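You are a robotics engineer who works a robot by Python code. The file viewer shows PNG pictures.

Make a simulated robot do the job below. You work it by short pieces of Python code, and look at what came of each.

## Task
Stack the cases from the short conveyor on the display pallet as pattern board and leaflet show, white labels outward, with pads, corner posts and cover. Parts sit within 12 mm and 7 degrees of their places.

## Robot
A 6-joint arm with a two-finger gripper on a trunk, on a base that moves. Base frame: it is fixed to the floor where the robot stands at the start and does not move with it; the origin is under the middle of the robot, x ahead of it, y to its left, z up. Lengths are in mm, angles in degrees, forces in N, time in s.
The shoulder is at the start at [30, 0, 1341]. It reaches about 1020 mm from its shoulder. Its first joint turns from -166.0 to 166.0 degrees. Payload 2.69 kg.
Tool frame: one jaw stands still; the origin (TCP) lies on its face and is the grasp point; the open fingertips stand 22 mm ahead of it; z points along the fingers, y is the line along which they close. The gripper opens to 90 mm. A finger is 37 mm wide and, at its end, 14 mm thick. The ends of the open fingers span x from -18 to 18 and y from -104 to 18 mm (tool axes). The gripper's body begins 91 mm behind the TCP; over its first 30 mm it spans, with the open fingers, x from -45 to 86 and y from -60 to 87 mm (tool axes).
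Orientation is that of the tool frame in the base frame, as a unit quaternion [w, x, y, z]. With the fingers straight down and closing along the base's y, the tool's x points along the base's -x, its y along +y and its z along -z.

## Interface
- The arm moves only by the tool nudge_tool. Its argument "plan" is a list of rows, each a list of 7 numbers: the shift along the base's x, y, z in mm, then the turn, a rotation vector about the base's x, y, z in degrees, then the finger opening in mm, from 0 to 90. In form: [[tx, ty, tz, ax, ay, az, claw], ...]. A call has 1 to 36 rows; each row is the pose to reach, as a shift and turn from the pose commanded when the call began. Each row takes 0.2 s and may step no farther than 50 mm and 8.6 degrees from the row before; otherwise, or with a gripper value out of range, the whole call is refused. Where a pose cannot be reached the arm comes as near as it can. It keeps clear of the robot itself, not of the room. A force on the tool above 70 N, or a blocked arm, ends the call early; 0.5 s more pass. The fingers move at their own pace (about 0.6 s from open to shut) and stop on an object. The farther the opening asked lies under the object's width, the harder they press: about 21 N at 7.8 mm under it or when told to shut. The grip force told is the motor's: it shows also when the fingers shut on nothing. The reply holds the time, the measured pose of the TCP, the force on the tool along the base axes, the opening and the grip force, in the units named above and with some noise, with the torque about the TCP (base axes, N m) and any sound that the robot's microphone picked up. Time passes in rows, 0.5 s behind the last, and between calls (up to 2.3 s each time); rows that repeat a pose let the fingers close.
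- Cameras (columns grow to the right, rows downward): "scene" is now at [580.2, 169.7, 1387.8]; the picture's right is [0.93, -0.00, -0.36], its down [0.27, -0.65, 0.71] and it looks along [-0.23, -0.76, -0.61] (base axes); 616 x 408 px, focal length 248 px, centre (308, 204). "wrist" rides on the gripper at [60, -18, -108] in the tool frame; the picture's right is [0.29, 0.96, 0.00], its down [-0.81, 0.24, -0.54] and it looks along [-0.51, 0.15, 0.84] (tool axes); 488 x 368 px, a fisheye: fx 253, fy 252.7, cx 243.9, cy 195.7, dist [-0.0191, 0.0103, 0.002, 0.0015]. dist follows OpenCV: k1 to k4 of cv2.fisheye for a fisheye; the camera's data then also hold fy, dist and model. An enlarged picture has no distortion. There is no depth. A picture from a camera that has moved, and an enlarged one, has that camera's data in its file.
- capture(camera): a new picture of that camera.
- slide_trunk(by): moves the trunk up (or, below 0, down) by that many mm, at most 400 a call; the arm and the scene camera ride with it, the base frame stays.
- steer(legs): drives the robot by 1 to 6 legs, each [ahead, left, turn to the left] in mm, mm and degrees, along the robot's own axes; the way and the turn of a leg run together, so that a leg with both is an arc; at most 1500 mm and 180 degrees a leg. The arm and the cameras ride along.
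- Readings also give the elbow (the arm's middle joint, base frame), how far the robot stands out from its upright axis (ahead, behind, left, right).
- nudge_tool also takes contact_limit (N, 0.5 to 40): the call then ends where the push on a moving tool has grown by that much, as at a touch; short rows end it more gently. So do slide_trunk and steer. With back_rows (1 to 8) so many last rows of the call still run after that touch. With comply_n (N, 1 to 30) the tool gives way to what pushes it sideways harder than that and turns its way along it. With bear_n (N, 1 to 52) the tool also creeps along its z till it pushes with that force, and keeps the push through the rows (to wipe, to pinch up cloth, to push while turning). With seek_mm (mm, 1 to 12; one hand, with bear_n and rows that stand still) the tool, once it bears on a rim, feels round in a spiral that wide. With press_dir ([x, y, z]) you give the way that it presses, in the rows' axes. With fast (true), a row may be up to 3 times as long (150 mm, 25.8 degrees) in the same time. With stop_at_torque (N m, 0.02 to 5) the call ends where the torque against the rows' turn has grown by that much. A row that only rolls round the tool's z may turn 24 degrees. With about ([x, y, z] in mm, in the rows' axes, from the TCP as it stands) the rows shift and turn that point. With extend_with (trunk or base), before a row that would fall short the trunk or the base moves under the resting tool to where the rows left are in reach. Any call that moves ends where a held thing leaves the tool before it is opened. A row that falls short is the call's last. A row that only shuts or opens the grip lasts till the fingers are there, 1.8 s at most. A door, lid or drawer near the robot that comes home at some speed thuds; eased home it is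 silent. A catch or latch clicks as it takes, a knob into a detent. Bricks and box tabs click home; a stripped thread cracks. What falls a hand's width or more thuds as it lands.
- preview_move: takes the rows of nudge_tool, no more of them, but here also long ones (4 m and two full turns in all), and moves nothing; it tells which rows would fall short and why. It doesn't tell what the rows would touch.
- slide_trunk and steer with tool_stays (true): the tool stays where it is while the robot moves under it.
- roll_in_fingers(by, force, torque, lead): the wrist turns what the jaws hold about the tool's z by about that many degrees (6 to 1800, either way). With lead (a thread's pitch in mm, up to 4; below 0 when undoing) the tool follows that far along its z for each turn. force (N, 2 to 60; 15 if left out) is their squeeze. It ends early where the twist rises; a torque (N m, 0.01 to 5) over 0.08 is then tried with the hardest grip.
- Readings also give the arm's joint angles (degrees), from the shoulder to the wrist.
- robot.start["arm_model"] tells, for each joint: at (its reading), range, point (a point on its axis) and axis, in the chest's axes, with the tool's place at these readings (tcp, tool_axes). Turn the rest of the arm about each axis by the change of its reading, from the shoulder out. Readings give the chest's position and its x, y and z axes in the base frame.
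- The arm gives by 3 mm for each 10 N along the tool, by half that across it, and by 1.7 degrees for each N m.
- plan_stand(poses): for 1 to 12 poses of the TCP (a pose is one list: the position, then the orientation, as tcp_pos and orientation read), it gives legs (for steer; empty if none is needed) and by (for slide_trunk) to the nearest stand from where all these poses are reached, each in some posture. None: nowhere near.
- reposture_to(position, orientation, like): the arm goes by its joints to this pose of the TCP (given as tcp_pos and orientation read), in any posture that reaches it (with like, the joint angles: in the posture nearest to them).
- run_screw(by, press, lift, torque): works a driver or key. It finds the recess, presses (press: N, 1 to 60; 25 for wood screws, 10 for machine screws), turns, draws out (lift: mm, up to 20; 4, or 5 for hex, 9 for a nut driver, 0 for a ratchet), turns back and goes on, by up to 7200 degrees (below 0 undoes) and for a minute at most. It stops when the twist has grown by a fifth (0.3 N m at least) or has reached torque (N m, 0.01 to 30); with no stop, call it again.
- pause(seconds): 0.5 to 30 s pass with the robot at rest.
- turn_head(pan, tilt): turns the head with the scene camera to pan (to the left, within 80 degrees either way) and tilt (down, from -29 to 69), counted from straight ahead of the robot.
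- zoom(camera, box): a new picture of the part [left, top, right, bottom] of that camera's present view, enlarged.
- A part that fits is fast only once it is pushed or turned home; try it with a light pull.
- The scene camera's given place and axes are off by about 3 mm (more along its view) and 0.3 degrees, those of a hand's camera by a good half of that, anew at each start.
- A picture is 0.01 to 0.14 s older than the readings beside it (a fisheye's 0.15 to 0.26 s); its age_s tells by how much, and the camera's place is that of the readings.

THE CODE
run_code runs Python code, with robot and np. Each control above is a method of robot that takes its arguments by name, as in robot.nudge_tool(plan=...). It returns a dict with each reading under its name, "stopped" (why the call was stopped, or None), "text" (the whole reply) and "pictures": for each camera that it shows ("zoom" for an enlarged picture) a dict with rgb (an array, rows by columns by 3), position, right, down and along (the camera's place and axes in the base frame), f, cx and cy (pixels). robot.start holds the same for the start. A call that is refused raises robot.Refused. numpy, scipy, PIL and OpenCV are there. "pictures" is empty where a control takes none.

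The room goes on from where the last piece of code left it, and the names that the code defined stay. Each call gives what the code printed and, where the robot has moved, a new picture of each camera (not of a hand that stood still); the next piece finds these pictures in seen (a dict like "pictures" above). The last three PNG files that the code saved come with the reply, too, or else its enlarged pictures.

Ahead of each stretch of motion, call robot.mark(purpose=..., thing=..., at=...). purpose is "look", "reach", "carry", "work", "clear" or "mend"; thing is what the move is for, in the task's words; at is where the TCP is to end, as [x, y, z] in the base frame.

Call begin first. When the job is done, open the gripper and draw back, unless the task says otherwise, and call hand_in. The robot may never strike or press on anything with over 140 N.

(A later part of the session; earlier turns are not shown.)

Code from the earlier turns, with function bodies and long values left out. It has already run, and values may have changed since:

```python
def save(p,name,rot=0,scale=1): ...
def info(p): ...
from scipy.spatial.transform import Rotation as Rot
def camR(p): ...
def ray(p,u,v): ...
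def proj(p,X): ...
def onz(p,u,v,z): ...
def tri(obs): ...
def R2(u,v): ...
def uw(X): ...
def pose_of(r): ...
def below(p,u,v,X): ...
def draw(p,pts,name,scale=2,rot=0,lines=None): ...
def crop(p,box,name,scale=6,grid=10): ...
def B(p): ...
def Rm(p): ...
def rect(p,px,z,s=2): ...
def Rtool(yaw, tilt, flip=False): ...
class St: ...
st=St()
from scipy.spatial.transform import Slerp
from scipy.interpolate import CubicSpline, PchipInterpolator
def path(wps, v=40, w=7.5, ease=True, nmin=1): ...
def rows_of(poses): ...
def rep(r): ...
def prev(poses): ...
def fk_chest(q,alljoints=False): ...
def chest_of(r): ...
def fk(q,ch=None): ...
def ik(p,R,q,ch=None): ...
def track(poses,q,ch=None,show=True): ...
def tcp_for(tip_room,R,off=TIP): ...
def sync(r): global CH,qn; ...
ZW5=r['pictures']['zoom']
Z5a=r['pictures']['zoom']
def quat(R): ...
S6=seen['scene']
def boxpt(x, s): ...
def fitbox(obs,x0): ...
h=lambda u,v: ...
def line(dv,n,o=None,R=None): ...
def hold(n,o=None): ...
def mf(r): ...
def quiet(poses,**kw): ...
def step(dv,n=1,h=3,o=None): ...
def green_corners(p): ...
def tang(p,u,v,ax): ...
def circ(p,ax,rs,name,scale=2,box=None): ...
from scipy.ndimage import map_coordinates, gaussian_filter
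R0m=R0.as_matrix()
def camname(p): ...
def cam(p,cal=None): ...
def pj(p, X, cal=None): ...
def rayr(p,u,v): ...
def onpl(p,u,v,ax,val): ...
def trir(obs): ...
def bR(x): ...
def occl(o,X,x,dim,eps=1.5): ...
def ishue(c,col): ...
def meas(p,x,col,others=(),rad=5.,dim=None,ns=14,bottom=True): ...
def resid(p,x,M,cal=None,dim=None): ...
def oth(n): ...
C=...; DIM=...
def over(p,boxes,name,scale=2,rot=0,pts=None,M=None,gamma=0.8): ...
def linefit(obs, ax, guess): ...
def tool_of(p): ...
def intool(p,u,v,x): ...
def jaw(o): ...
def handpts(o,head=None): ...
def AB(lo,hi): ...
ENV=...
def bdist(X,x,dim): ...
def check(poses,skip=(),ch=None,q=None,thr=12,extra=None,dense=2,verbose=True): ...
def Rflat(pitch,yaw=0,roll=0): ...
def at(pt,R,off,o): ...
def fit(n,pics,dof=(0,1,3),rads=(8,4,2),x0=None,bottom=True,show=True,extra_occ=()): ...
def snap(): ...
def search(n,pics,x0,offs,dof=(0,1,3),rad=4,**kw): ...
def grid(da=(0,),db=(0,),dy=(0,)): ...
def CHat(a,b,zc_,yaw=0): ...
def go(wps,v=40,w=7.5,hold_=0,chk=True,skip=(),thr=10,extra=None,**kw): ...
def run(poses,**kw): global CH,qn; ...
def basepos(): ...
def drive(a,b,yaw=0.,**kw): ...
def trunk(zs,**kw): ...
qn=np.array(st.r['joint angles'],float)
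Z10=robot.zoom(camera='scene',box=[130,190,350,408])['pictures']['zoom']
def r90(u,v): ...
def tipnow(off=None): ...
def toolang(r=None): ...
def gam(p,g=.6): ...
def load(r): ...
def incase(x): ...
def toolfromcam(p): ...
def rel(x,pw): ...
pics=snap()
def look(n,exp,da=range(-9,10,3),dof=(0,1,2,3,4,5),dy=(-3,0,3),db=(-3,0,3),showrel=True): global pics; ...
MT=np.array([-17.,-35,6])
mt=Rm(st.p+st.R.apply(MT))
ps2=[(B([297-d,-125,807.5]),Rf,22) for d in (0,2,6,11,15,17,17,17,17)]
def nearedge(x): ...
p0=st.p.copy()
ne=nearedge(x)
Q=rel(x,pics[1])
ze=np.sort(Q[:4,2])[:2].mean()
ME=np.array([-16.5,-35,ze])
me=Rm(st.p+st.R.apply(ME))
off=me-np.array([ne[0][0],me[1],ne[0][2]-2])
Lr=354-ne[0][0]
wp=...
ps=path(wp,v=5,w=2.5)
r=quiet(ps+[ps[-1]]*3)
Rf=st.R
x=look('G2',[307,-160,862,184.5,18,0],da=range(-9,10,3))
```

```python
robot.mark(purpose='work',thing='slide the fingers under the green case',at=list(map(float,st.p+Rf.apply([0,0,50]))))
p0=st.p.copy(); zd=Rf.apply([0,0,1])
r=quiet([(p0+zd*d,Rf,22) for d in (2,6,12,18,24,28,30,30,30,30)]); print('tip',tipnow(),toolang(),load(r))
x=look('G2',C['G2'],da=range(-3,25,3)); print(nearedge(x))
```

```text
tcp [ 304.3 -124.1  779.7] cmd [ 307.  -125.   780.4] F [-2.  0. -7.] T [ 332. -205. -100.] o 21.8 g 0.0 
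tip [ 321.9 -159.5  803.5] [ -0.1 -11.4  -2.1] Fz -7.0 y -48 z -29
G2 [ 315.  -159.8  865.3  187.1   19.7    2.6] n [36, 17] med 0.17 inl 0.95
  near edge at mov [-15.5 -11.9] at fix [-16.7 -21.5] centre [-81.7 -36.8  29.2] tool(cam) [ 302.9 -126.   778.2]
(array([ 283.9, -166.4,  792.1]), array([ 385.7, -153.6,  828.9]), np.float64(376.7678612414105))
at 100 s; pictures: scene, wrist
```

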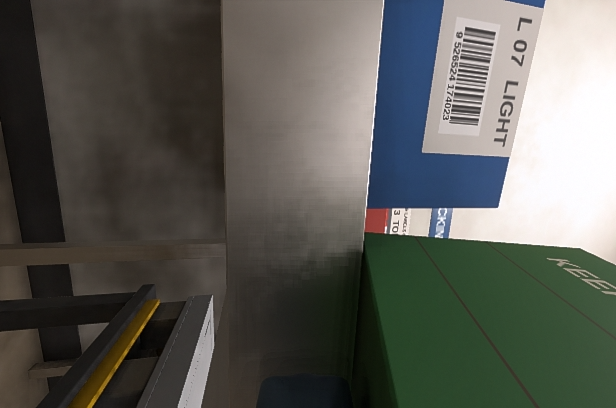

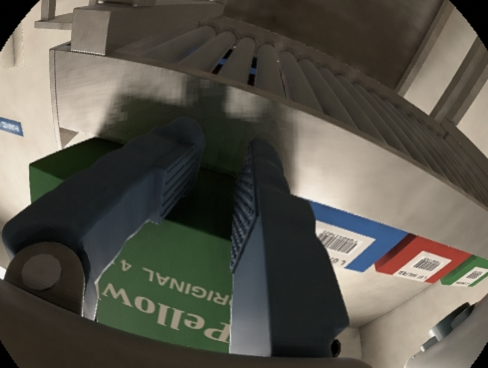

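```python
p0=st.p.copy()
r=quiet([(p0+zd*d,Rf,22) for d in (5,12,19,22,22,22,22)]); print('tip',tipnow(),toolang(),load(r))
x=look('G2',C['G2'],da=range(-3,16,3)); print(nearedge(x))
Zb=robot.zoom(camera='wrist',box=[130,80,330,240])['pictures']['zoom']; save(gam(Zb,.5),'a.png',0,2)
```

```text
tcp [ 326.4 -125.2  781.7] cmd [ 328.6 -125.   784.6] F [-3.4 -0.1 -7. ] T [ 280. -266.  -60.] o 21.8 g 0.0 
tip [ 344.  -160.4  805.5] [ -0.  -11.5  -2.1] Fz -7.0 y -40 z -38
G2 [ 330.5 -158.7  865.8  184.2   19.5    0.6] n [22, 11] med 0.08 inl 0.92
  near edge at mov [-13.6 -19.4] at fix [-17.1 -25.3] centre [-80.5 -35.8  23.7] tool(cam) [ 323.7 -125.8  781. ]
(array([ 298.6, -161.6,  792.7]), array([ 401.1, -154. ,  829.1]), np.float64(395.36167997208554))
at 102 s; pictures: scene, wrist, a.png
```

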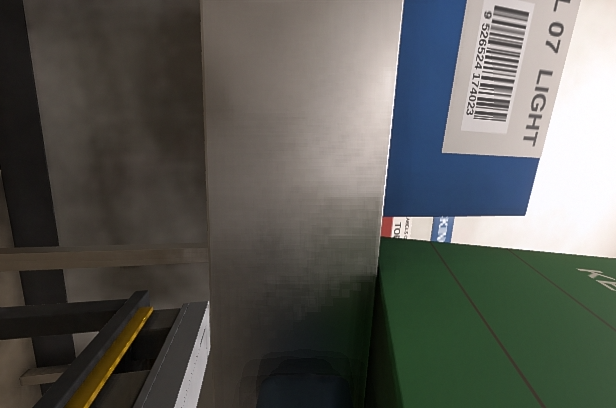

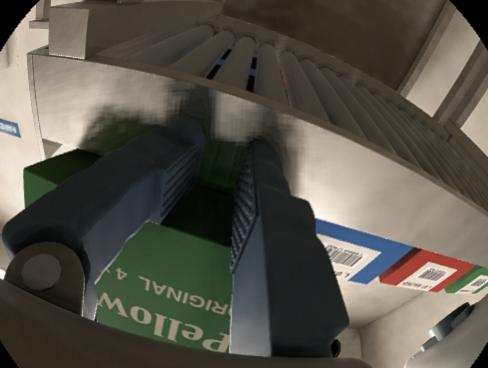

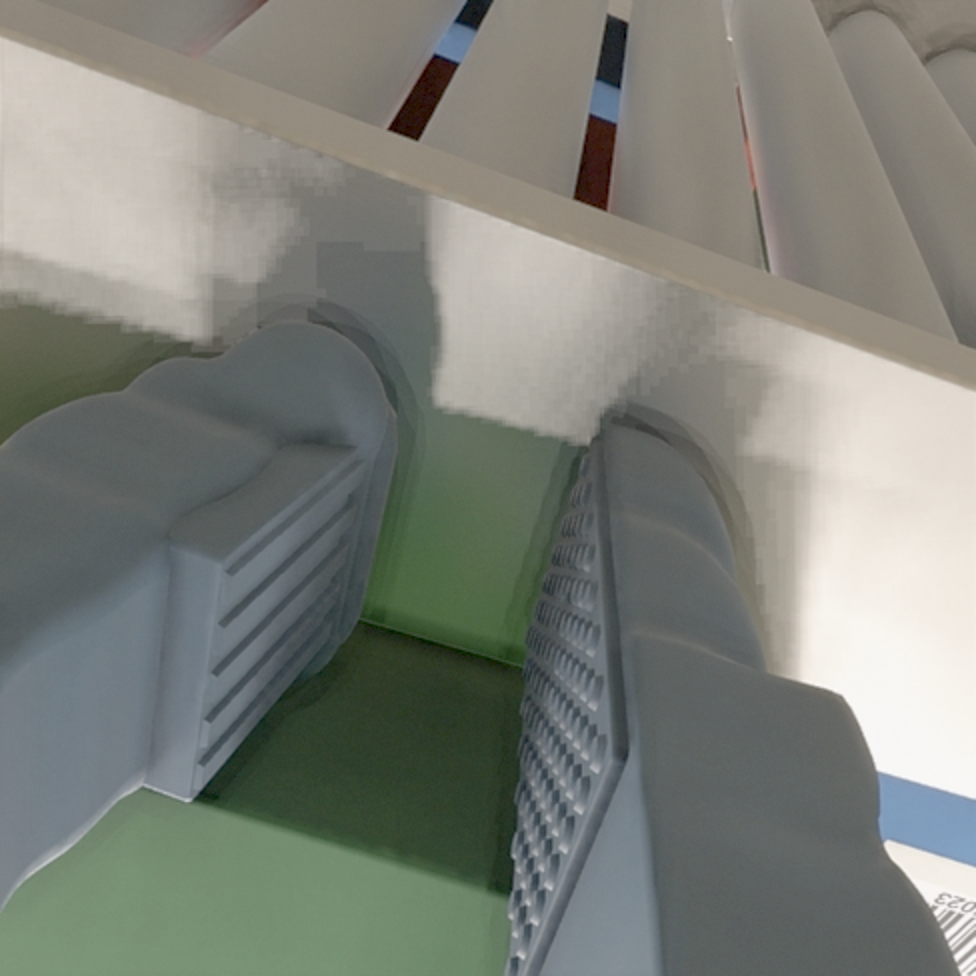

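```python
robot.mark(purpose='carry',thing='green case',at=list(map(float,B([360,-516,660]))))
r=quiet([(st.p-zd*d,Rf,22) for d in (3,7,10,10)]); pk=st.p.copy()
drive(-375,-350,tool_stays=True); trunk(935,tool_stays=True)
print(Rm(pk),qn,toolang(),load(st.r))
x=look('G2',C['G2']-[8,0,0,0,0,0],da=range(-9,10,3)); print(nearedge(x))
```

```text
tcp [ 318.9 -125.5  780.8] cmd [ 318.7 -125.   782.7] F [-0.1 -0.4 -5.9] T [ 248. -114.  -40.] o 21.8 g 0.1 
base [-373.8 -353.7   -0.3] tcp [ 317.5 -126.2  779.4] F [-1.8 -0.2 -7. ] 
chest z 937.0 tcp [ 316.7 -126.3  778.7] F [-3.2  1.1 -6.5] 
[ 318.7 -125.   782.7] [-28.   61.6   0.  108.3  27.2 -92.9  -6.3] [ -0.1 -11.6  -1.7] Fz -6.5 y -45 z -29
G2 [ 318.8 -160.3  863.1  184.4   20.6    0.8] n [26, 13] med 0.13 inl 1.0
  near edge at mov [-14.2 -20. ] at fix [-16.9 -26.2] centre [-81.6 -35.7  21.8] tool(cam) [ 314.3 -127.   777.8]
(array([ 288.5, -163.4,  789.3]), array([ 390.2, -155.6,  827.8]), np.float64(384.3397605423847))
at 106 s; pictures: scene, wrist
```

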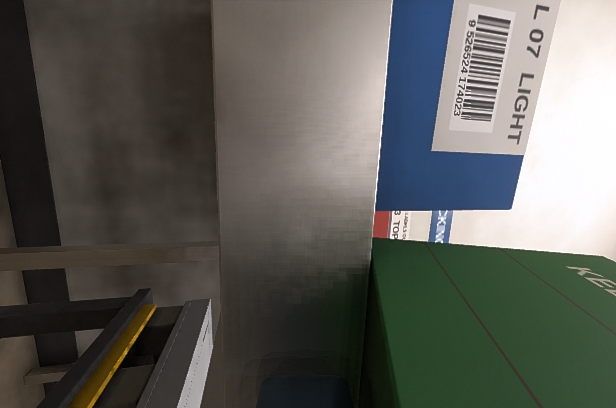

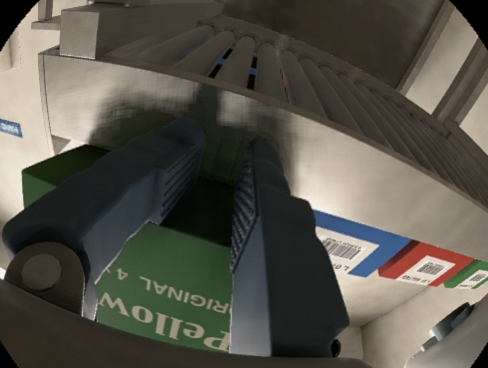

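```python
ME=np.array([-15.5,-36,-23]); me=Rm(st.p+st.R.apply(ME))+[0,0,2]; print(me)
ps=path([at(me+[0,0,-1],Rflat(-11.5,0,2.5),ME,22)],w=2.5); ps+=[(ps[-1][0],ps[-1][1],o) for o in (32,42,52,62,65,65)]
r=quiet(ps+[ps[-1]]*2); print(toolang(),load(r))
r=go([at(me+[-2,0,1],Rflat(-23,0,1.2),ME,65)],w=2.5,hold_=4,skip=('G2',)); print(toolang(),load(r))
x=look('G2',C['G2']+[-4,0,2,0,3,0],da=range(-9,10,3)); print(nearedge(x))
```

```text
[ 290.8 -161.8  792.3]
tcp [ 316.2 -124.4  782.2] cmd [ 316.2 -125.1  782.2] F [-0.6  1.2 -5.5] T [ -67. -231.  -40.] o 64.4 g 0.0 
[  0.  -11.3   1.9] Fz -5.5 y 12 z -42
tcp [ 315.6 -124.2  787.5] cmd [ 315.8 -125.4  788.7] F [ -0.  -0. -11.] T [361. -32.  20.] o 64.6 g 0.2 
[  0.2 -22.7   1.2] Fz -11.0 y -33 z -3
G2 [ 314.3 -160.3  866.8  183.9   22.3    2. ] n [31, 13] med 0.14 inl 0.96
  near edge at mov [-18.5 -21.6] at fix [-15.7 -26.4] centre [-75.  -33.7  31.1] tool(cam) [ 314.2 -124.8  786.3]
(array([ 286.2, -164.2,  792.2]), array([ 386.9, -157.4,  833.6]), np.float64(382.3888864463447))
at 111 s; pictures: scene, wrist
```

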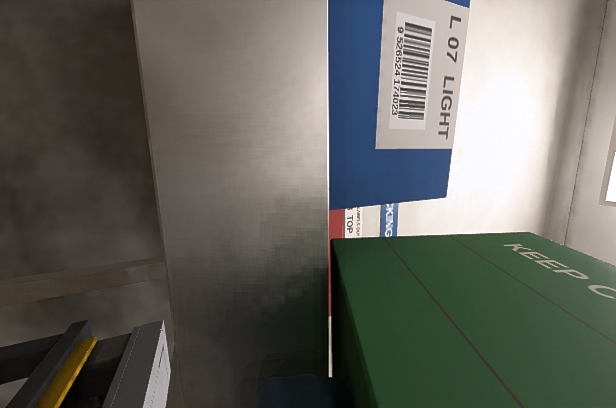

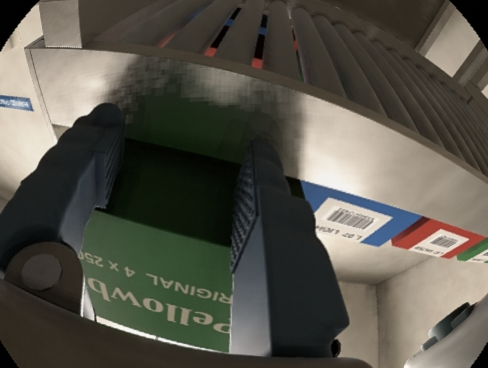

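```python
def smooth(wps,v=22,w=3,acc=4.5):
    # path with gentle acceleration (acc in mm per row per row)
    Ps=[st.p]+[np.array(x[0],float) for x in wps]; Rs=[st.R]+[x[1] for x in wps]; Os=[st.o]+[x[2] for x in wps]
    d=[max(np.linalg.norm(Ps[i+1]-Ps[i])/v,np.degrees((Rs[i+1]*Rs[i].inv()).magnitude())/w,1e-3) for i in range(len(wps))]
    s=np.r_[0,np.cumsum(d)]; fp=PchipInterpolator(s,np.array(Ps)); fr=Slerp(s,Rot.concatenate(Rs)); k=v/acc
    n=int(np.ceil(s[-1]+k)); wt=np.minimum(1,np.minimum(np.arange(n)+.5,n-np.arange(n)-.5)/k); ss=np.clip(np.cumsum(wt)/wt.sum()*s[-1],0,s[-1])
    P_=fp(ss); R_=fr(ss); O_=np.interp(ss,s,Os); return [(P_[i],R_[i],float(O_[i])) for i in range(n)]
def loadpts(x,pw):
    Tr,Rr=tool_of(pw); S=np.array([[a,b,c] for a in(-1,0,1) for b in(-1,-.5,0,.5,1) for c in(-1,0,1)])
    return ((S*DIM/2)@bR(x).T+x[:3]-Tr)@Rr
def inhand(x,pw):
    Tr,Rr=tool_of(pw); return Rr.T@(x[:3]-Tr),Rr.T@bR(x)
def predict(ih):
    Tr=Rm(pose_of(st.r)[0]); Rr=R0m.T@pose_of(st.r)[1].as_matrix()
    return np.r_[Tr+Rr@ih[0]-[1,0,1],Rot.from_matrix(Rr@ih[1]).as_euler('ZYX',degrees=True)]
LP=loadpts(C['G2'],pics[1]); IH=inhand(C['G2'],pics[1])
TT=np.array([-16.5,-34,22.]); tt=Rm(st.p+st.R.apply(TT)); print(tt)
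Rc=Rflat(-23,0,1.2); Rd=Rflat(-23,-2.5,0.5)
ps=smooth([at([285,-185,822],Rc,TT,65),at([272,-290,815],Rc,TT,65),at([290,-450,770],Rd,TT,65),at([345,-552,705],Rd,TT,65)],v=20)
c=check(ps,skip=('G2',),extra=LP,thr=25); a=np.diff(np.array([st.p]*2+[p[0] for p in ps]+[ps[-1][0]]),2,axis=0); print(np.linalg.norm(a,axis=1).max())
assert c['jm']>3 and all(v[0]>2 for v in c['near'].values()) and len(ps)<=34
robot.mark(purpose='carry',thing='green case',at=list(map(float,B([366,-518,660]))))
r=quiet(ps+[ps[-1]]*2); print(toolang(),load(r))
x=look('G2',predict(IH),da=range(-9,10,3))
```

```text
[ 329.9 -159.8  811.8]
rows 28 ikerr 0.0 jmargin -4 minJ5 104 maxdq 3 qend [  19.   82.    0.   92.  -16. -107.    2.] near {'conv': (9.6, 'mov', 0), 'stopA': (11.7, 'load', 5), 'roll': (15.5, 'load', 0), 'B1': (17.7, 'load', 0)}
6.663178836091353
Traceback (most recent call last):
  File "code69", line 22, in <module>
    assert c['jm']>3 and all(v[0]>2 for v in c['near'].values()) and len(ps)<=34
           ^^^^^^^^^^^^^^^^^^^^^^^^^^^^^^^^^^^^^^^^^^^^^^^^^^^^^^^^^^^^^^^^^^^^^
AssertionError
at 111 s; pictures: none, as the robot has not moved
```

```python
for wps in ([at([322,-170,850],Rc,TT,65),at([335,-260,885],Rc,TT,65),at([365,-420,860],Rd,TT,65),at([360,-530,770],Rd,TT,65),at([350,-552,705],Rd,TT,65)],):
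    ps=smooth(wps,v=20); c=check(ps,skip=('G2',),extra=LP,thr=25); a=np.diff(np.array([st.p]*2+[p[0] for p in ps]+[ps[-1][0]]),2,axis=0); print(np.linalg.norm(a,axis=1).max())
    print([round(t[0][5]) for t in track(ps,qn,show=False)])
prev(ps);
```

```text
rows 31 ikerr 0.0 jmargin 8 minJ5 102 maxdq 3 qend [  19.   82.    0.   91.  -16. -107.    3.] near {'conv': (8.6, 'mov', 0), 'stopA': (3.7, 'fix', 12), 'roll': (16.4, 'load', 0), 'B1': (17.3, 'load', 0)}
7.757059339113041
[-104, -104, -103, -103, -104, -104, -103, -103, -103, -103, -103, -103, -103, -103, -103, -103, -102, -102, -103, -103, -103, -103, -104, -104, -105, -105, -106, -106, -106, -107, -107]
every row is in reach
at 111 s; pictures: scene, wrist
```

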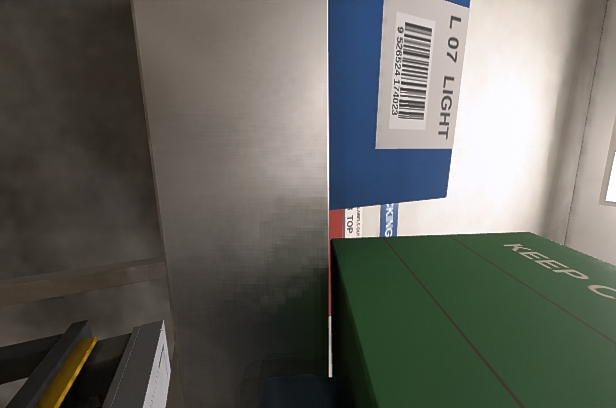

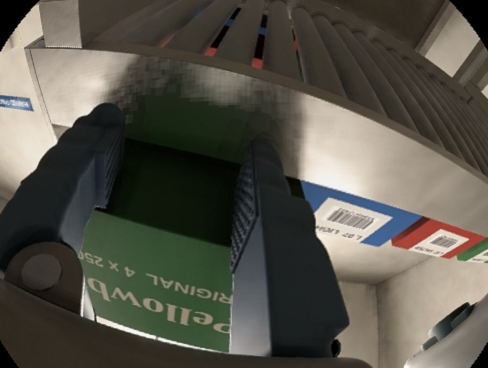

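```python
ps=smooth([at([318,-172,850],Rc,TT,65),at([316,-265,882],Rc,TT,65),at([332,-410,865],Rd,TT,65),at([350,-525,775],Rd,TT,65),at([350,-552,705],Rd,TT,65)],v=20)
c=check(ps,skip=('G2',),extra=LP,thr=25)
assert c['jm']>3 and all(v[0]>6 for v in c['near'].values()) and len(ps)<=34
robot.mark(purpose='carry',thing='green case',at=list(map(float,B([366,-518,660]))))
r=quiet(ps+[ps[-1]]*2); print(toolang(),load(r))
x=look('G2',predict(IH),da=range(-9,10,3))
```

```text
rows 30 ikerr 0.0 jmargin 8 minJ5 104 maxdq 3 qend [  19.   82.    0.   91.  -16. -107.    3.] near {'conv': (8.8, 'mov', 0), 'stopA': (16.1, 'fix', 12), 'roll': (16.4, 'load', 0), 'B1': (17.3, 'load', 0)}
tcp [ 338.7 -518.7  679.3] cmd [ 337.6 -517.3  681.5] F [  0.   -0.2 -11.1] T [373. -88. -20.] o 64.6 g 1.0 
[ -2.6 -23.    0.9] Fz -11.1 y -33 z -8
G2 [ 334.1 -554.3  759.8 -179.    22.2    2.3] n [37, 23] med 0.1 inl 0.97
  near edge at mov [-18.5 -21.6] at fix [-15.9 -26.6] centre [-74.8 -33.   31.2] tool(cam) [ 335.9 -520.2  679.2]
at 118 s; pictures: scene, wrist
```

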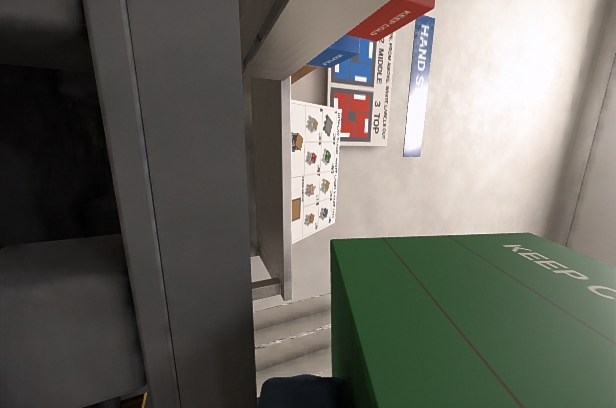

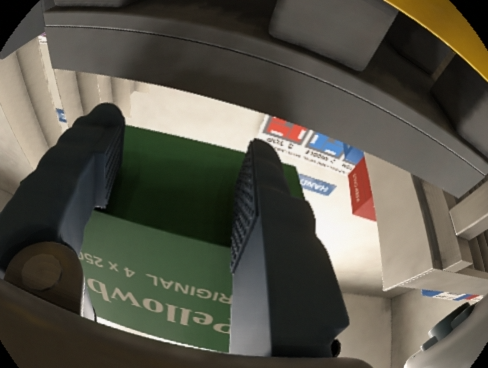

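```python
S12,W12=pics
Zp=robot.zoom(camera='scene',box=[200,200,320,408])['pictures']['zoom']; save(gam(Zp),'a.png',0,2)
def edgepts(p,P0,P1,rad=6,n=12,sign=0):
    # find a straight edge near the 3D segment P0-P1; returns pixel list
    if 'sm' not in p: p['sm']=gaussian_filter(np.sqrt(p['rgb'].astype(np.float32)/255)*255,(0.7,0.7,0))
    P0=np.array(P0,float);P1=np.array(P1,float); out=[]; H,W_=p['rgb'].shape[:2]; d=(P1-P0)/np.linalg.norm(P1-P0)
    for s in np.linspace(0,1,n):
        X=P0+(P1-P0)*s; q=pj(p,X)[0]; t=pj(p,X+d)[0]-q
        if not np.isfinite(t).all(): continue
        t/=np.linalg.norm(t); nn=np.array([-t[1],t[0]]); r_=int(max(2,rad*p['f']/np.linalg.norm(X-cam(p)[0]))); k=np.arange(-r_-1,r_+2)
        G=q+k[:,None,None]*nn+np.array([-2,0,2])[None,:,None]*t
        if G[...,0].min()<1 or G[...,1].min()<1 or G[...,0].max()>W_-2 or G[...,1].max()>H-2: continue
        pr=np.stack([map_coordinates(p['sm'][...,c],[G[...,1],G[...,0]],order=1).mean(1) for c in range(3)],1); g=np.linalg.norm(pr[2:]-pr[:-2],axis=1); j=g.argmax()
        if g[j]<8 or j in(0,len(g)-1): continue
        out.append((p,*(q+nn*(k[1:-1][j]+0.5*(g[j-1]-g[j+1])/(g[j-1]-2*g[j]+g[j+1])))))
    return out
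ob=edgepts(S12,[390,-380,675],[391,-480,675])+edgepts(W12,[390.5,-440,675],[391,-500,675],n=5)+edgepts(W12,[391.5,-545,675],[392,-590,675],n=5)
ob2=edgepts(Z10,[390,-440,675],[391,-540,675],n=5,rad=5)+edgepts(Z5a,[390,-420,675],[392,-600,675],n=5,rad=4)
print(linefit(ob,1,None)); print(linefit(ob+ob2,1,None))
```

```text
(array([395. , 674.7]), array([-0.9, -0.8,  2.3,  2.3, -1. , -1.1, -1. ,  2.2, -1.1,  2.2, -1.2, -1.3,  0.4,  0.4,  0.1,  0.1, -0.2, -0.3, -0.3, -0.4, -0.4]))
(array([390.5, 673.1]), array([-0. ,  0.1,  3. ,  3.1, -0.1, -0.2, -0.1,  3. , -0.2,  3. , -0.3, -0.4, -0.8, -0.8, -1.1, -1.1, -1.4, -1.4, -1.5, -1.6, -1.6, -1.1, -0.9, -0.7, -0.4,
       -0.3, -1.1, -0.6, -0.3,  0. ,  0.5]))
at 118 s; pictures: a.png
```

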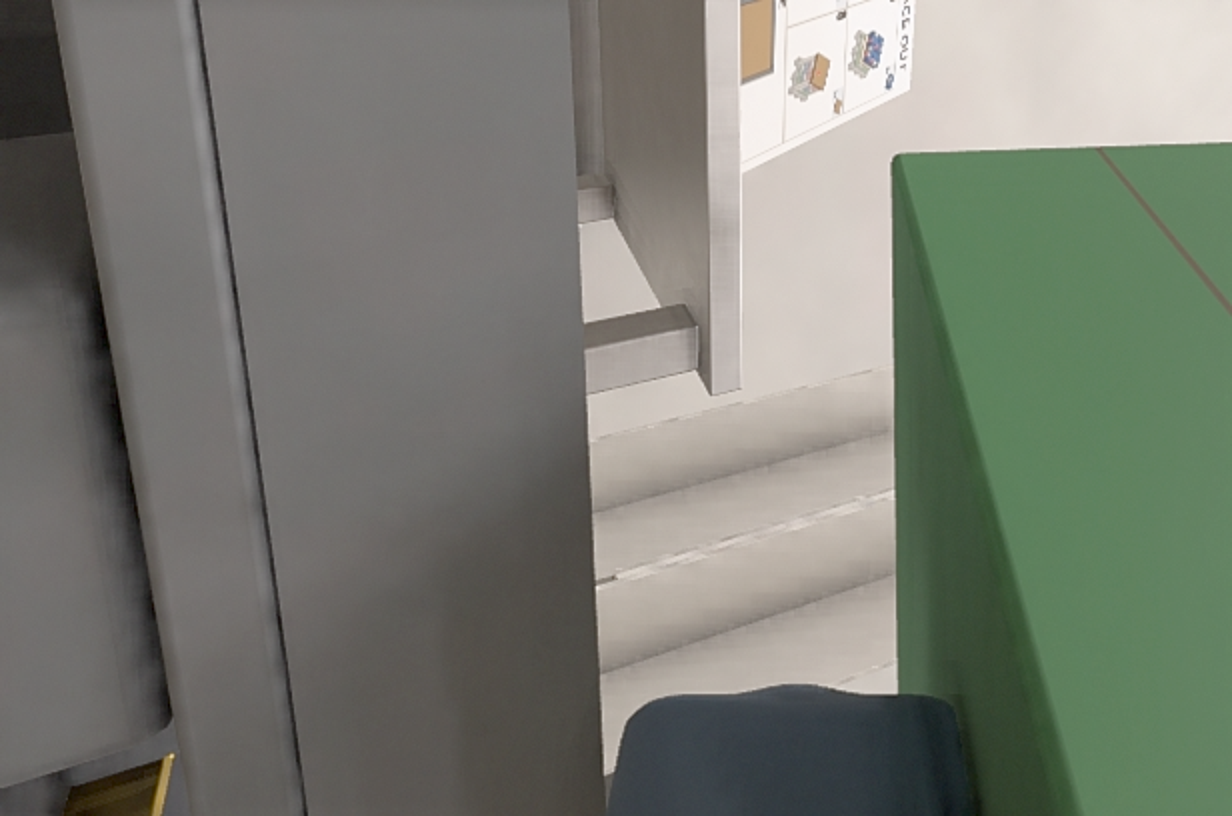

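```python
def camoff():  # commanded minus what the cameras show
    return Rm(st.p)-tool_of(pics[1])[0]
off=camoff(); print(off); PW,PZ=391.,673.3
def dl(gm,dz=0,gap=3,u=-552.5,yaw=-2.5,roll=0.9):
    w_=PW-gap-34*np.sin(np.radians(gm)); z_=PZ-(PW-w_)*np.tan(np.radians(gm))+dz
    return at(np.array([w_,u,z_])+off,Rflat(-gm,yaw,roll),TT,65)
ps=smooth([dl(23,14,gap=8),dl(22,1.5,gap=4)],v=7,w=2,acc=3)
r=quiet(ps+[ps[-1]]*2); print(toolang(),load(r))
ps=smooth([dl(17,1),dl(12,0.5),dl(6,0.5)],v=5,w=2.2,acc=3)
r=quiet(ps+[ps[-1]]*3); print(toolang(),load(r))
x=look('G2',predict(IH),da=range(-9,10,3)); print(nearedge(x))
```

```text
[1.7 2.9 2.3]
tcp [ 362.4 -516.   646.8] cmd [ 363.  -514.8  647.3] F [-0.7  0.1 -9.3] T [461. -98.  20.] o 64.6 g 0.9 
[ -2.7 -22.1   1. ] Fz -9.3 y -50 z -11
tcp [ 368.  -515.1  657.3] cmd [ 367.4 -514.5  657.3] F [-0.8 -0.3 -3.4] T [244.   8. -10.] o 64.6 g 0.7 
[-2.8 -5.8  1.1] Fz -3.4 y -71 z 2
G2 [ 396.4 -555.1  736.3 -180.7    2.7    1.1] n [27, 1] med 0.06 inl 1.0
  near edge at mov [-22.6 -16.8] at fix [-19.7 -19.6] centre [-76.4 -34.8  39.6] tool(cam) [ 366.5 -517.4  656.9]
(array([ 344.7, -555.5,  675.6]), array([ 453.6, -556.8,  680.7]), np.float64(452.5281955412227))
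at 123 s; pictures: scene, wrist
```

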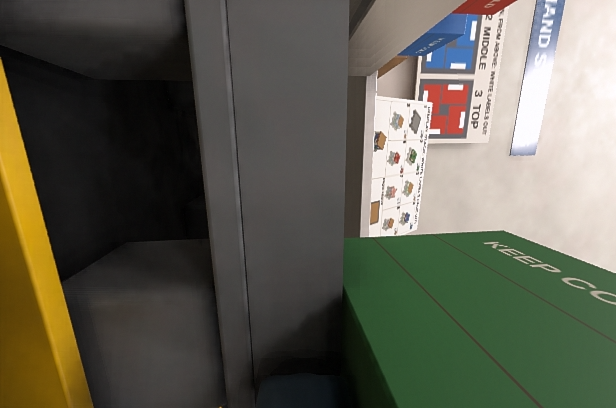

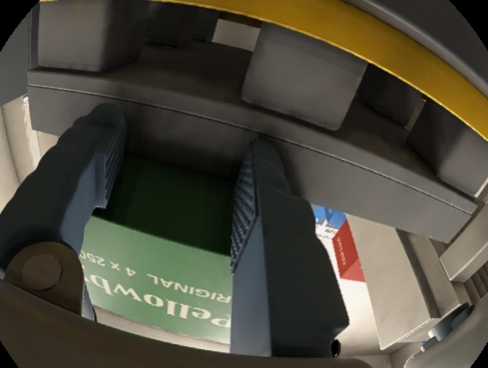

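```python
def ishue(c,col):
    r,g,b=c[...,0],c[...,1],c[...,2]
    if col=='G': return (g>r*1.1)&(g>b*1.1)
    if col=='R': return (r>g*1.5)&(r>b*1.5)
    if col=='B': return (b>r*1.55)&(b>g*1.17)
    if col=='C': return (r>g*1.15)&(g>b*1.15)
    return np.ones(r.shape,bool)
ps=smooth([dl(0,-1),dl(0,-5)],v=3,w=2.2,acc=3)
r=quiet(ps+[ps[-1]]*3); print(toolang(),load(r))
x=look('G2',[397,-555,731.6,180,0,0],da=range(-9,10,3)); print(nearedge(x))
x=fit('G2',pics,x0=[x[0],x[1],731.6,180,0,0]); over(pics[1],[(x,DIM)],'a.png'); over(pics[0],[(x,DIM)],'b.png')
```

```text
tcp [ 370.2 -512.7  655. ] cmd [ 369.2 -514.4  654.7] F [-0.3  0.1  0. ] T [-28.  -6.  10.] o 64.5 g 0.1 
[-2.2 -0.   0.6] Fz 0.0 y 0 z 0
G2 [ 396.8 -554.7  734.4  180.8    0.6    0.6] n [22, 12] med 0.16 inl 0.95
  near edge at mov [-23.  -22.3] at fix [-20.9 -26.5] centre [-80.9 -37.7  29.8] tool(cam) [ 368.4 -514.7  654. ]
(array([ 342.9, -556.1,  675.6]), array([ 451.9, -554.5,  676.7]), np.float64(450.7757949804502))
G2 [ 395.2 -553.8  731.6  180.8    0.     0. ] n [18, 12] med 0.35 inl 1.0
at 125 s; pictures: scene, wrist, a.png, b.png
```

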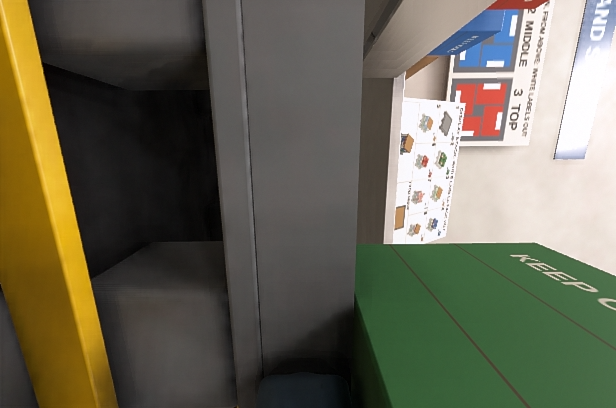

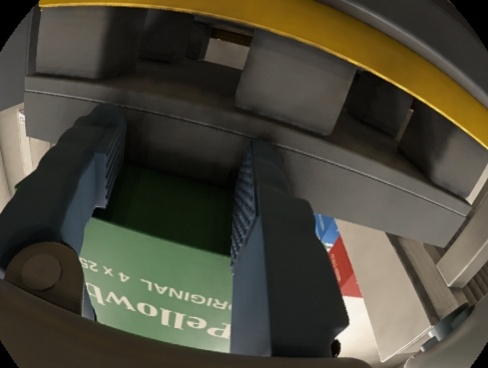

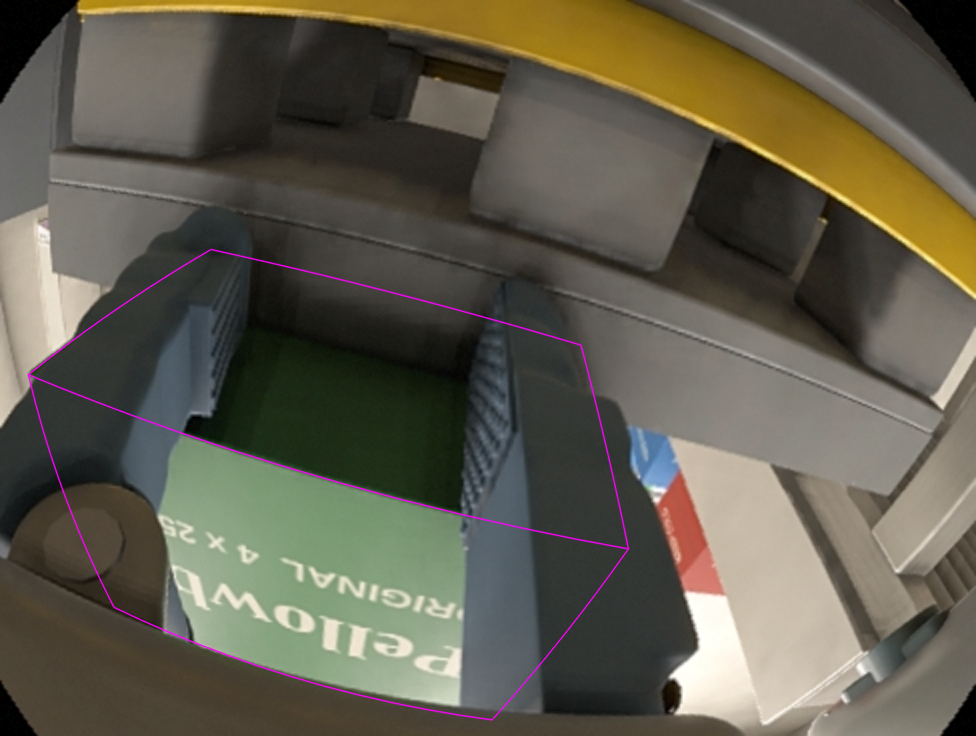

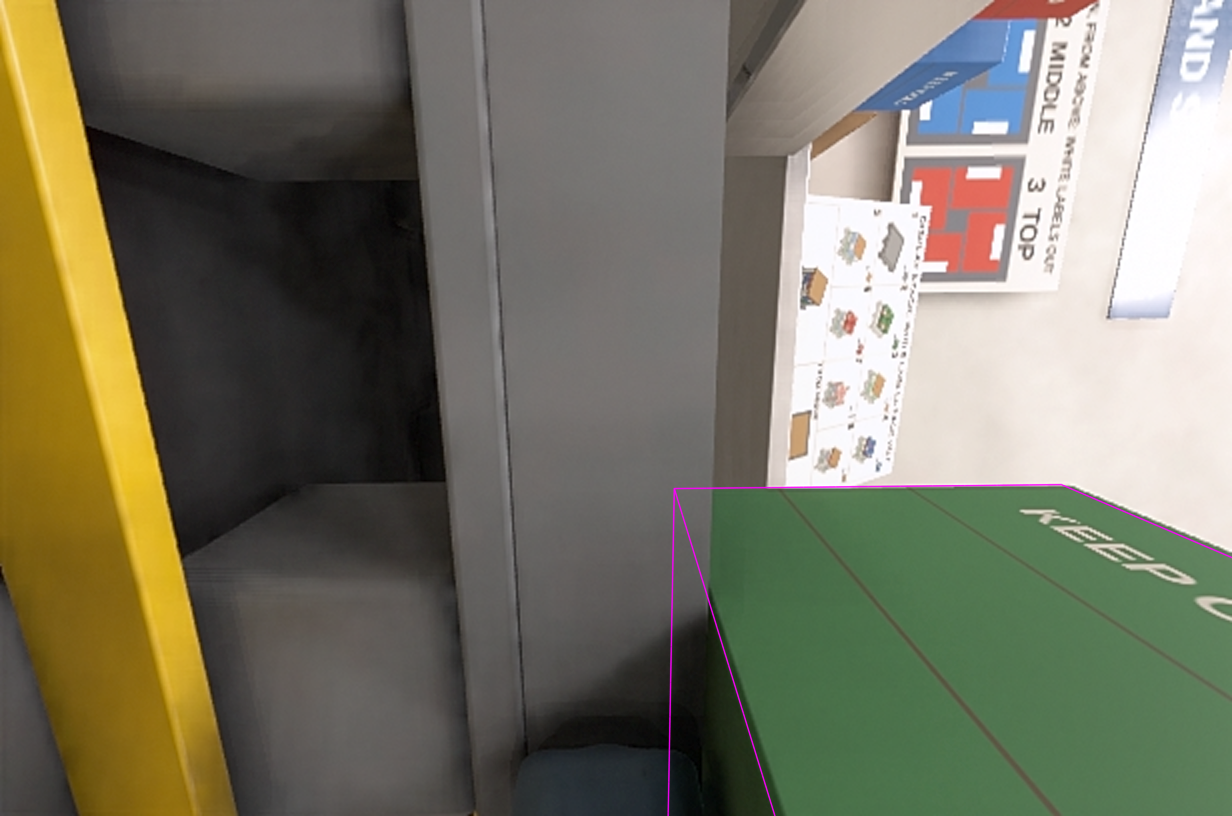

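```python
ENV['pallet']=AB([390.5,-675,620],[751,-316,675]); ENV['table']=AB([372,-800,520],[770,-305,560])
PC=np.array([570.,-494.5]); PY=0.6
def PL(a,b): 
    c,s=np.cos(np.radians(PY)),np.sin(np.radians(PY)); return PC+[c*a-s*b,s*a+c*b]
PT=np.array([-12.,-36,22]); Rp=Rflat(12,PY)
g=C['G2']; nf=g[0]-54.7
wps=[(st.p+B([-30,0,-3]),st.R,65),(st.p+B([-60,0,-2]),Rflat(0,-1,0),65),at([nf-16,g[1],715],Rflat(6,PY),PT,65),at([nf-8,g[1],766],Rp,PT,65)]
ps=smooth(wps,v=28,w=4,acc=12); check(ps)
p_=st.p,st.R
end=at([*PL(84.5-54.7,-57),766],Rp,PT,65)
ps2=[(ps[-1][0]+(end[0]-ps[-1][0])*s,Rp,65) for s in np.linspace(0,1,14)]; check(ps+ps2,skip=('G2',),thr=25)
robot.mark(purpose='reach',thing='near face of the green case',at=list(map(float,ps[-1][0])))
r=quiet(ps)
robot.mark(purpose='work',thing='push the green case to its place',at=list(map(float,end[0])))
r=quiet(smooth([at([nf+90,g[1]+1,766],Rp,PT,65)],v=12,acc=5)); print(toolang())
x=look('G2',C['G2']*[1,1,0,1,0,0]+[88,0,733.5,0,0,0],dof=(0,1,3),dy=(-6,-3,0,3,6))
```

```text
rows 9 ikerr 0.0 jmargin 28 minJ5 67 maxdq 6 qend [ 22.  50.   0. 118. -24. -67.   5.] near {'pallet': (1.4, 'fix', 0), 'G2': (0.8, 'fix', 0)}
rows 23 ikerr 0.0 jmargin 28 minJ5 31 maxdq 7 qend [ 13.  72.   0.  58. -28. -31.  21.] near {'pallet': (1.4, 'fix', 0)}
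tcp [ 312.1 -517.   760.8] cmd [ 308.1 -518.   758.8] F [-0.2 -0.3 -0.9] T [ 25. -16. -40.] o 64.5 g 0.1 
tcp [ 405.8 -515.4  760.9] cmd [ 406.1 -517.   758.8] F [-3.5  0.5  0.2] T [   0.    0. -110.] o 64.8 g 0.1 
[ 0.7 12.  -0.1]
G2 [ 482.1 -556.9  733.5  174.8    0.     0. ] n [36, 26] med 0.31 inl 0.88
  near edge at mov [79.6 37.2] at fix [77.9 45.5] centre [ 10.7 -40.9  82.3] tool(cam) [ 403.4 -516.9  760.8]
at 130 s; pictures: scene, wrist
```

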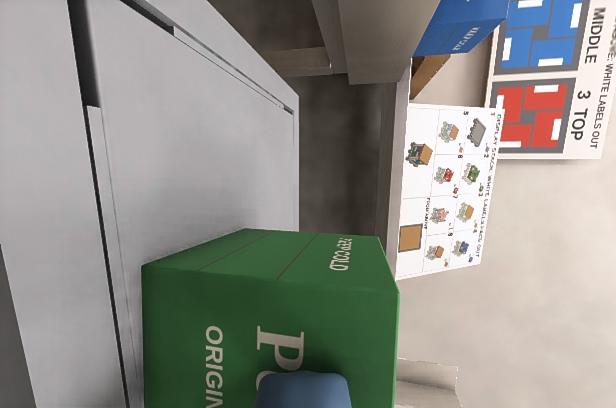

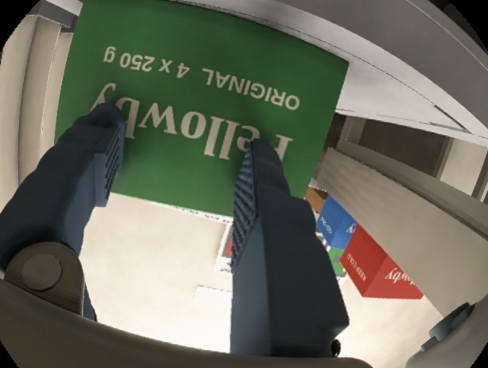

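```python
PT=np.array([-14.,-36,21.4]); Rp=Rflat(12,PY+5.9); ZG=675+58.3
pt=Rm(st.p+st.R.apply(PT)); print(pt)
tgt=PL(84.5,-57); nfT=PL(84.5-54.7,-57); print(tgt,nfT)
du=pt[1]-nearedge(C['G2'])[0][1]; print(du)
ps=smooth([at([pt[0]+30,pt[1]+0.5,pt[2]],Rp,PT,65),at([nfT[0]-14,nfT[1]+du,pt[2]],Rp,PT,65)],v=14,w=3,acc=5); check(ps,skip=('G2',))
r=quiet(ps); print(toolang())
x=look('G2',[tgt[0]-16,tgt[1],ZG,180.6,0,0],dof=(0,1,3),dy=(-6,-3,0,3,6))
over(pics[0],[(x,DIM)],'a.png',pts=[[*PL(a,b),675] for a in(-144,144) for b in(-144,144)],rot=90)
```

```text
[ 430.3 -552.8  768.1]
[ 655.1 -550.6] [ 600.4 -551.2]
-0.861289272829822
rows 14 ikerr 0.0 jmargin 47 minJ5 36 maxdq 5 qend [ 16.  71.   0.  61. -39. -36.  29.] near {}
tcp [ 558.3 -518.   761.5] cmd [ 558.6 -519.   758.8] F [-3.6 -0.9  0.7] T [ 36. -36. -30.] o 64.8 g 0.4 
[ 6.4 12.2 -0.4]
G2 [ 638.3 -553.6  733.3  180.7    0.     0. ] n [50, 24] med 0.23 inl 0.94
  near edge at mov [79.4 37. ] at fix [77.2 45.3] centre [ 10.2 -43.1  81.7] tool(cam) [ 556.  -519.6  760. ]
at 133 s; pictures: scene, wrist, a.png
```

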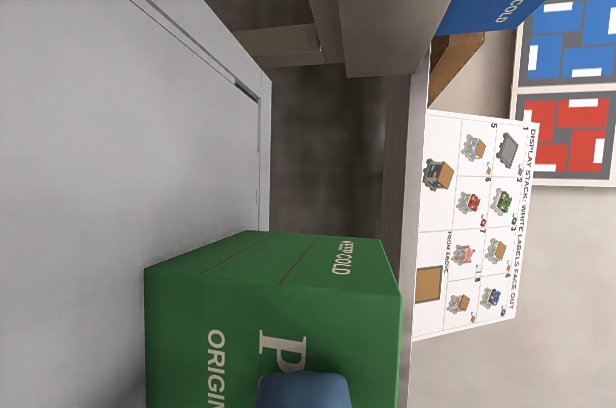

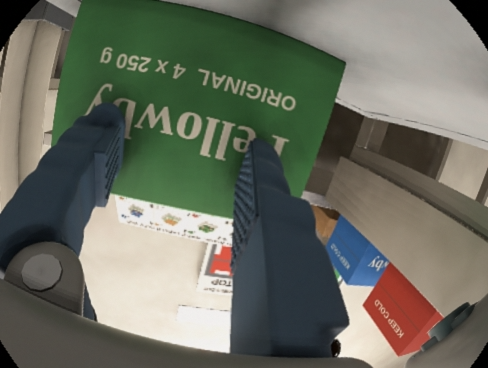

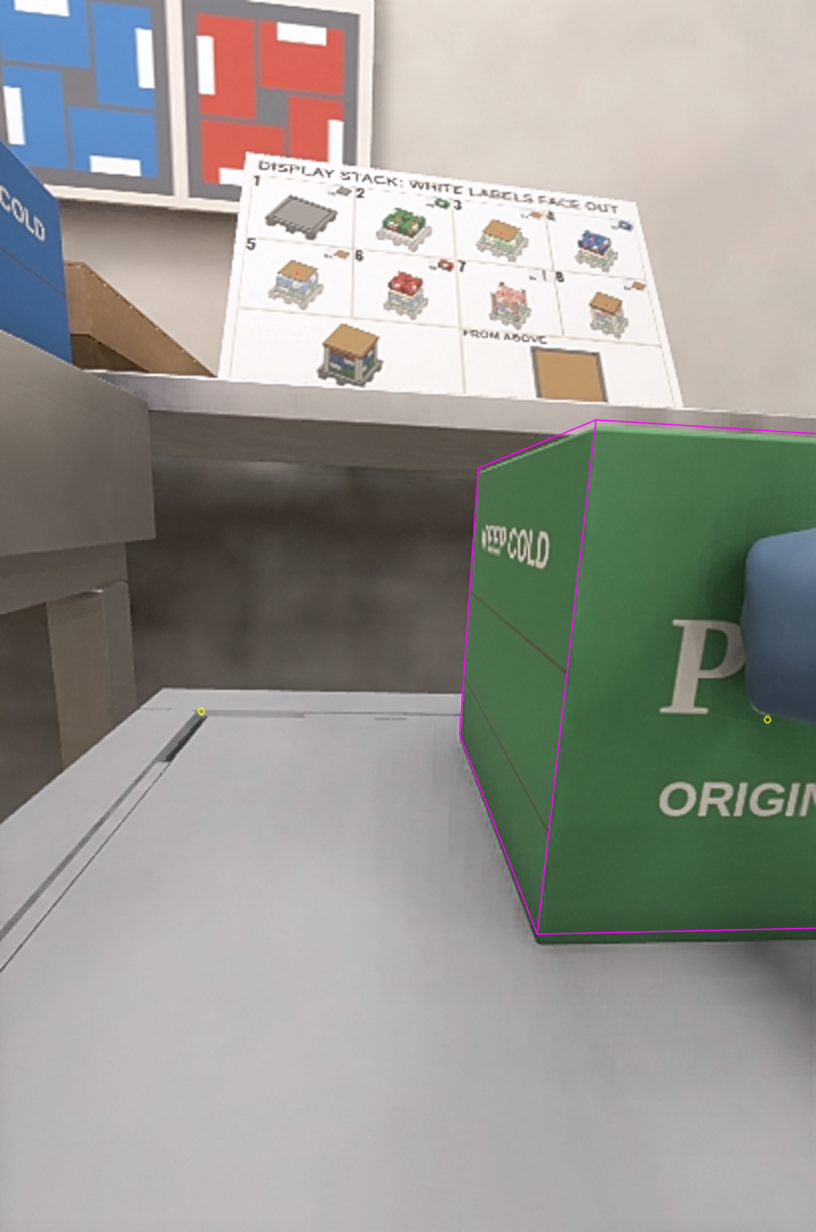

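```python
x=fit('G2',pics,dof=(0,1,2,3),rads=(4,2)); zd_=x[2]-DIM[2]/2; print('deck z',zd_)
Zq=robot.zoom(camera='scene',box=[215,55,285,135])['pictures']['zoom']; save(gam(Zq,1),'a.png',0,2)
S13=pics[0]
print([onpl(Z5a,*h(u,v),2,zd_)[:2] for u,v in [(1232-935,642),(1232-296,636),(1232-874,585),(1232-357,580),(1232-884,596),(1232-346,592)]])
print([onpl(S6,u,v,2,zd_)[:2] for u,v in [(515,248.5),(508,261),(388,259.5),(510,259),(385,257)]])
print([onpl(ZW5,*h(u,v),2,zd_)[:2] for u,v in [(564,479),(876,590),(838,856),(606,797)]])
Zr=robot.zoom(camera='scene',box=[520,95,616,190])['pictures']['zoom']; save(Zr,'b.png',90,2)
```

```text
G2 [ 637.8 -553.5  731.8  180.7    0.     0. ] n [61, 34] med 0.15 inl 1.0
deck z 673.5070799799348
[array([ 392.2, -678.5]), array([ 751.7, -675.2]), array([ 427.2, -642.2]), array([ 715.6, -639.5]), array([ 421.5, -649.2]), array([ 722.1, -647.1])]
[array([ 751.5, -674.7]), array([ 715. , -637.5]), array([ 712.9, -352.1]), array([ 720.7, -645.3]), array([ 719.7, -346.3])]
[array([ 392.7, -675.7]), array([ 388.4, -317.3]), array([ 745.3, -314.7]), array([ 753.3, -672.3])]
at 133 s; pictures: a.png, b.png
```

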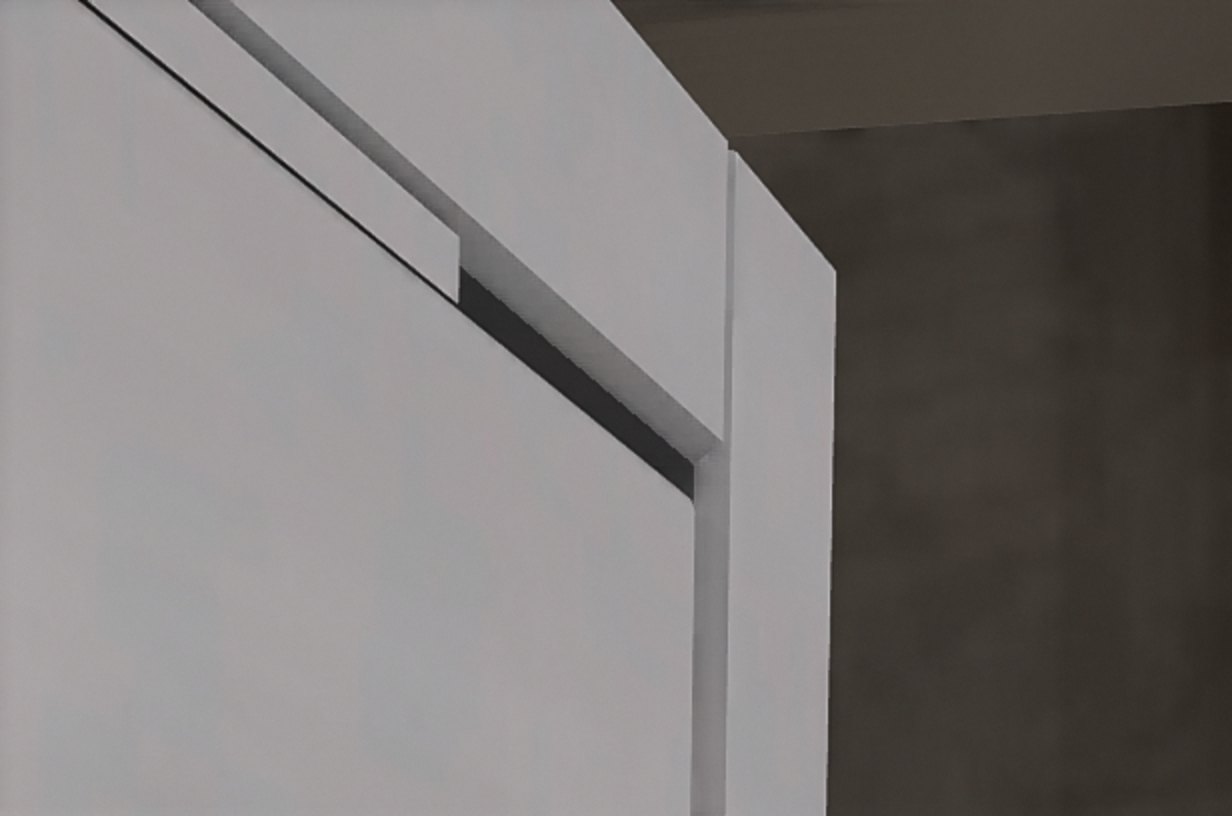

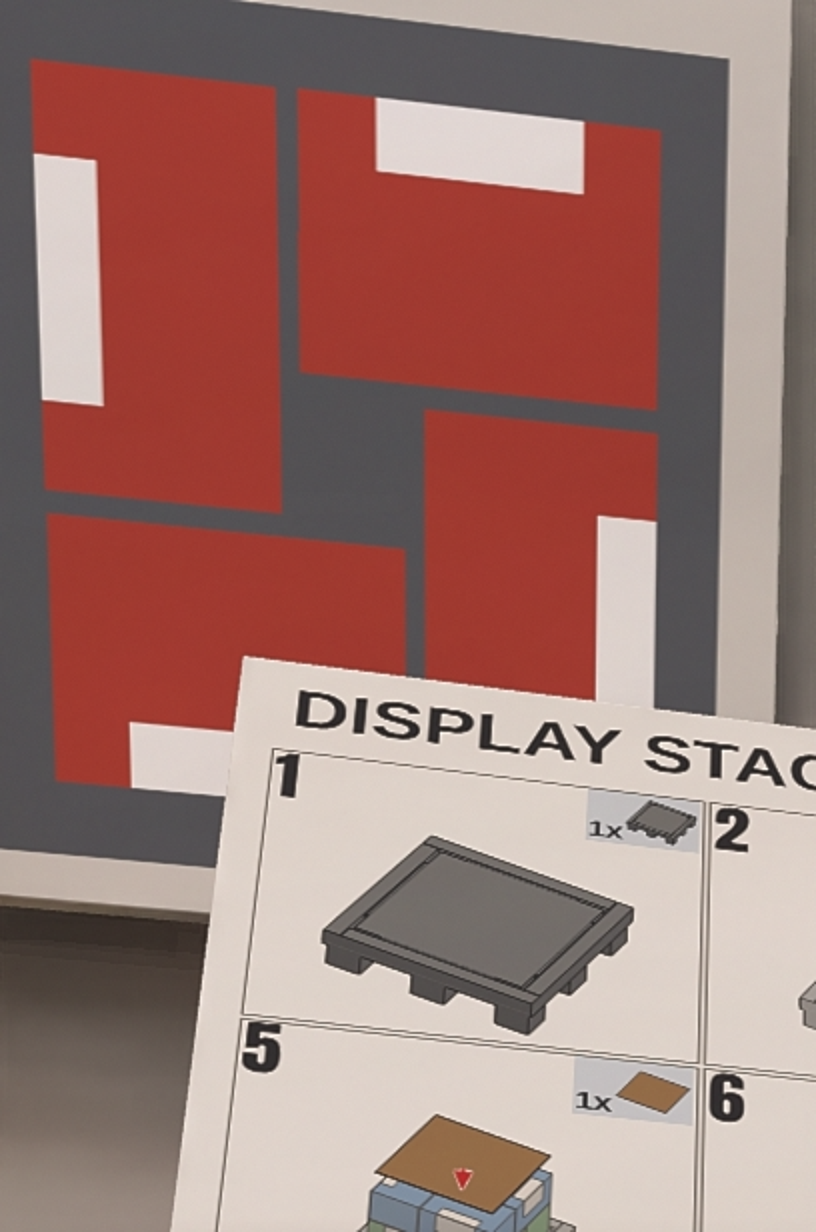

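```python
print('deck corner',onpl(Zq,*h(694,500),2,673.5),'model',PL(144,144))
ZD=673.5; ZG=ZD+DIM[2]/2; tgt=PL(85.5,-58); d=tgt-C['G2'][:2]; print(d)
r=quiet(smooth([(st.p+B([d[0],d[1],0]),Rp,65)],v=6,acc=3))
x=look('G2',[*tgt,ZG,180.6,0,0],dof=(0,1,3),showrel=False)
def inpal(x):
    c,s=np.cos(np.radians(PY)),np.sin(np.radians(PY)); d=x[:2]-PC; return np.array([c*d[0]+s*d[1],-s*d[0]+c*d[1],(x[3]-PY+45)%90-45])
print(inpal(x))
```

```text
deck corner [ 710.9 -353.   673.5] model [ 712.5 -349. ]
[18.3  1.9]
tcp [ 576.5 -516.2  759.3] cmd [ 577.  -517.1  758.8] F [-3.6 -0.   1.2] T [ -40. -117. -210.] o 64.8 g 0.8 
G2 [ 657.4 -552.1  731.8  180.6    0.     0. ] n [55, 32] med 0.26 inl 0.83
[ 86.8 -58.5   0. ]
at 135 s; pictures: scene, wrist
```

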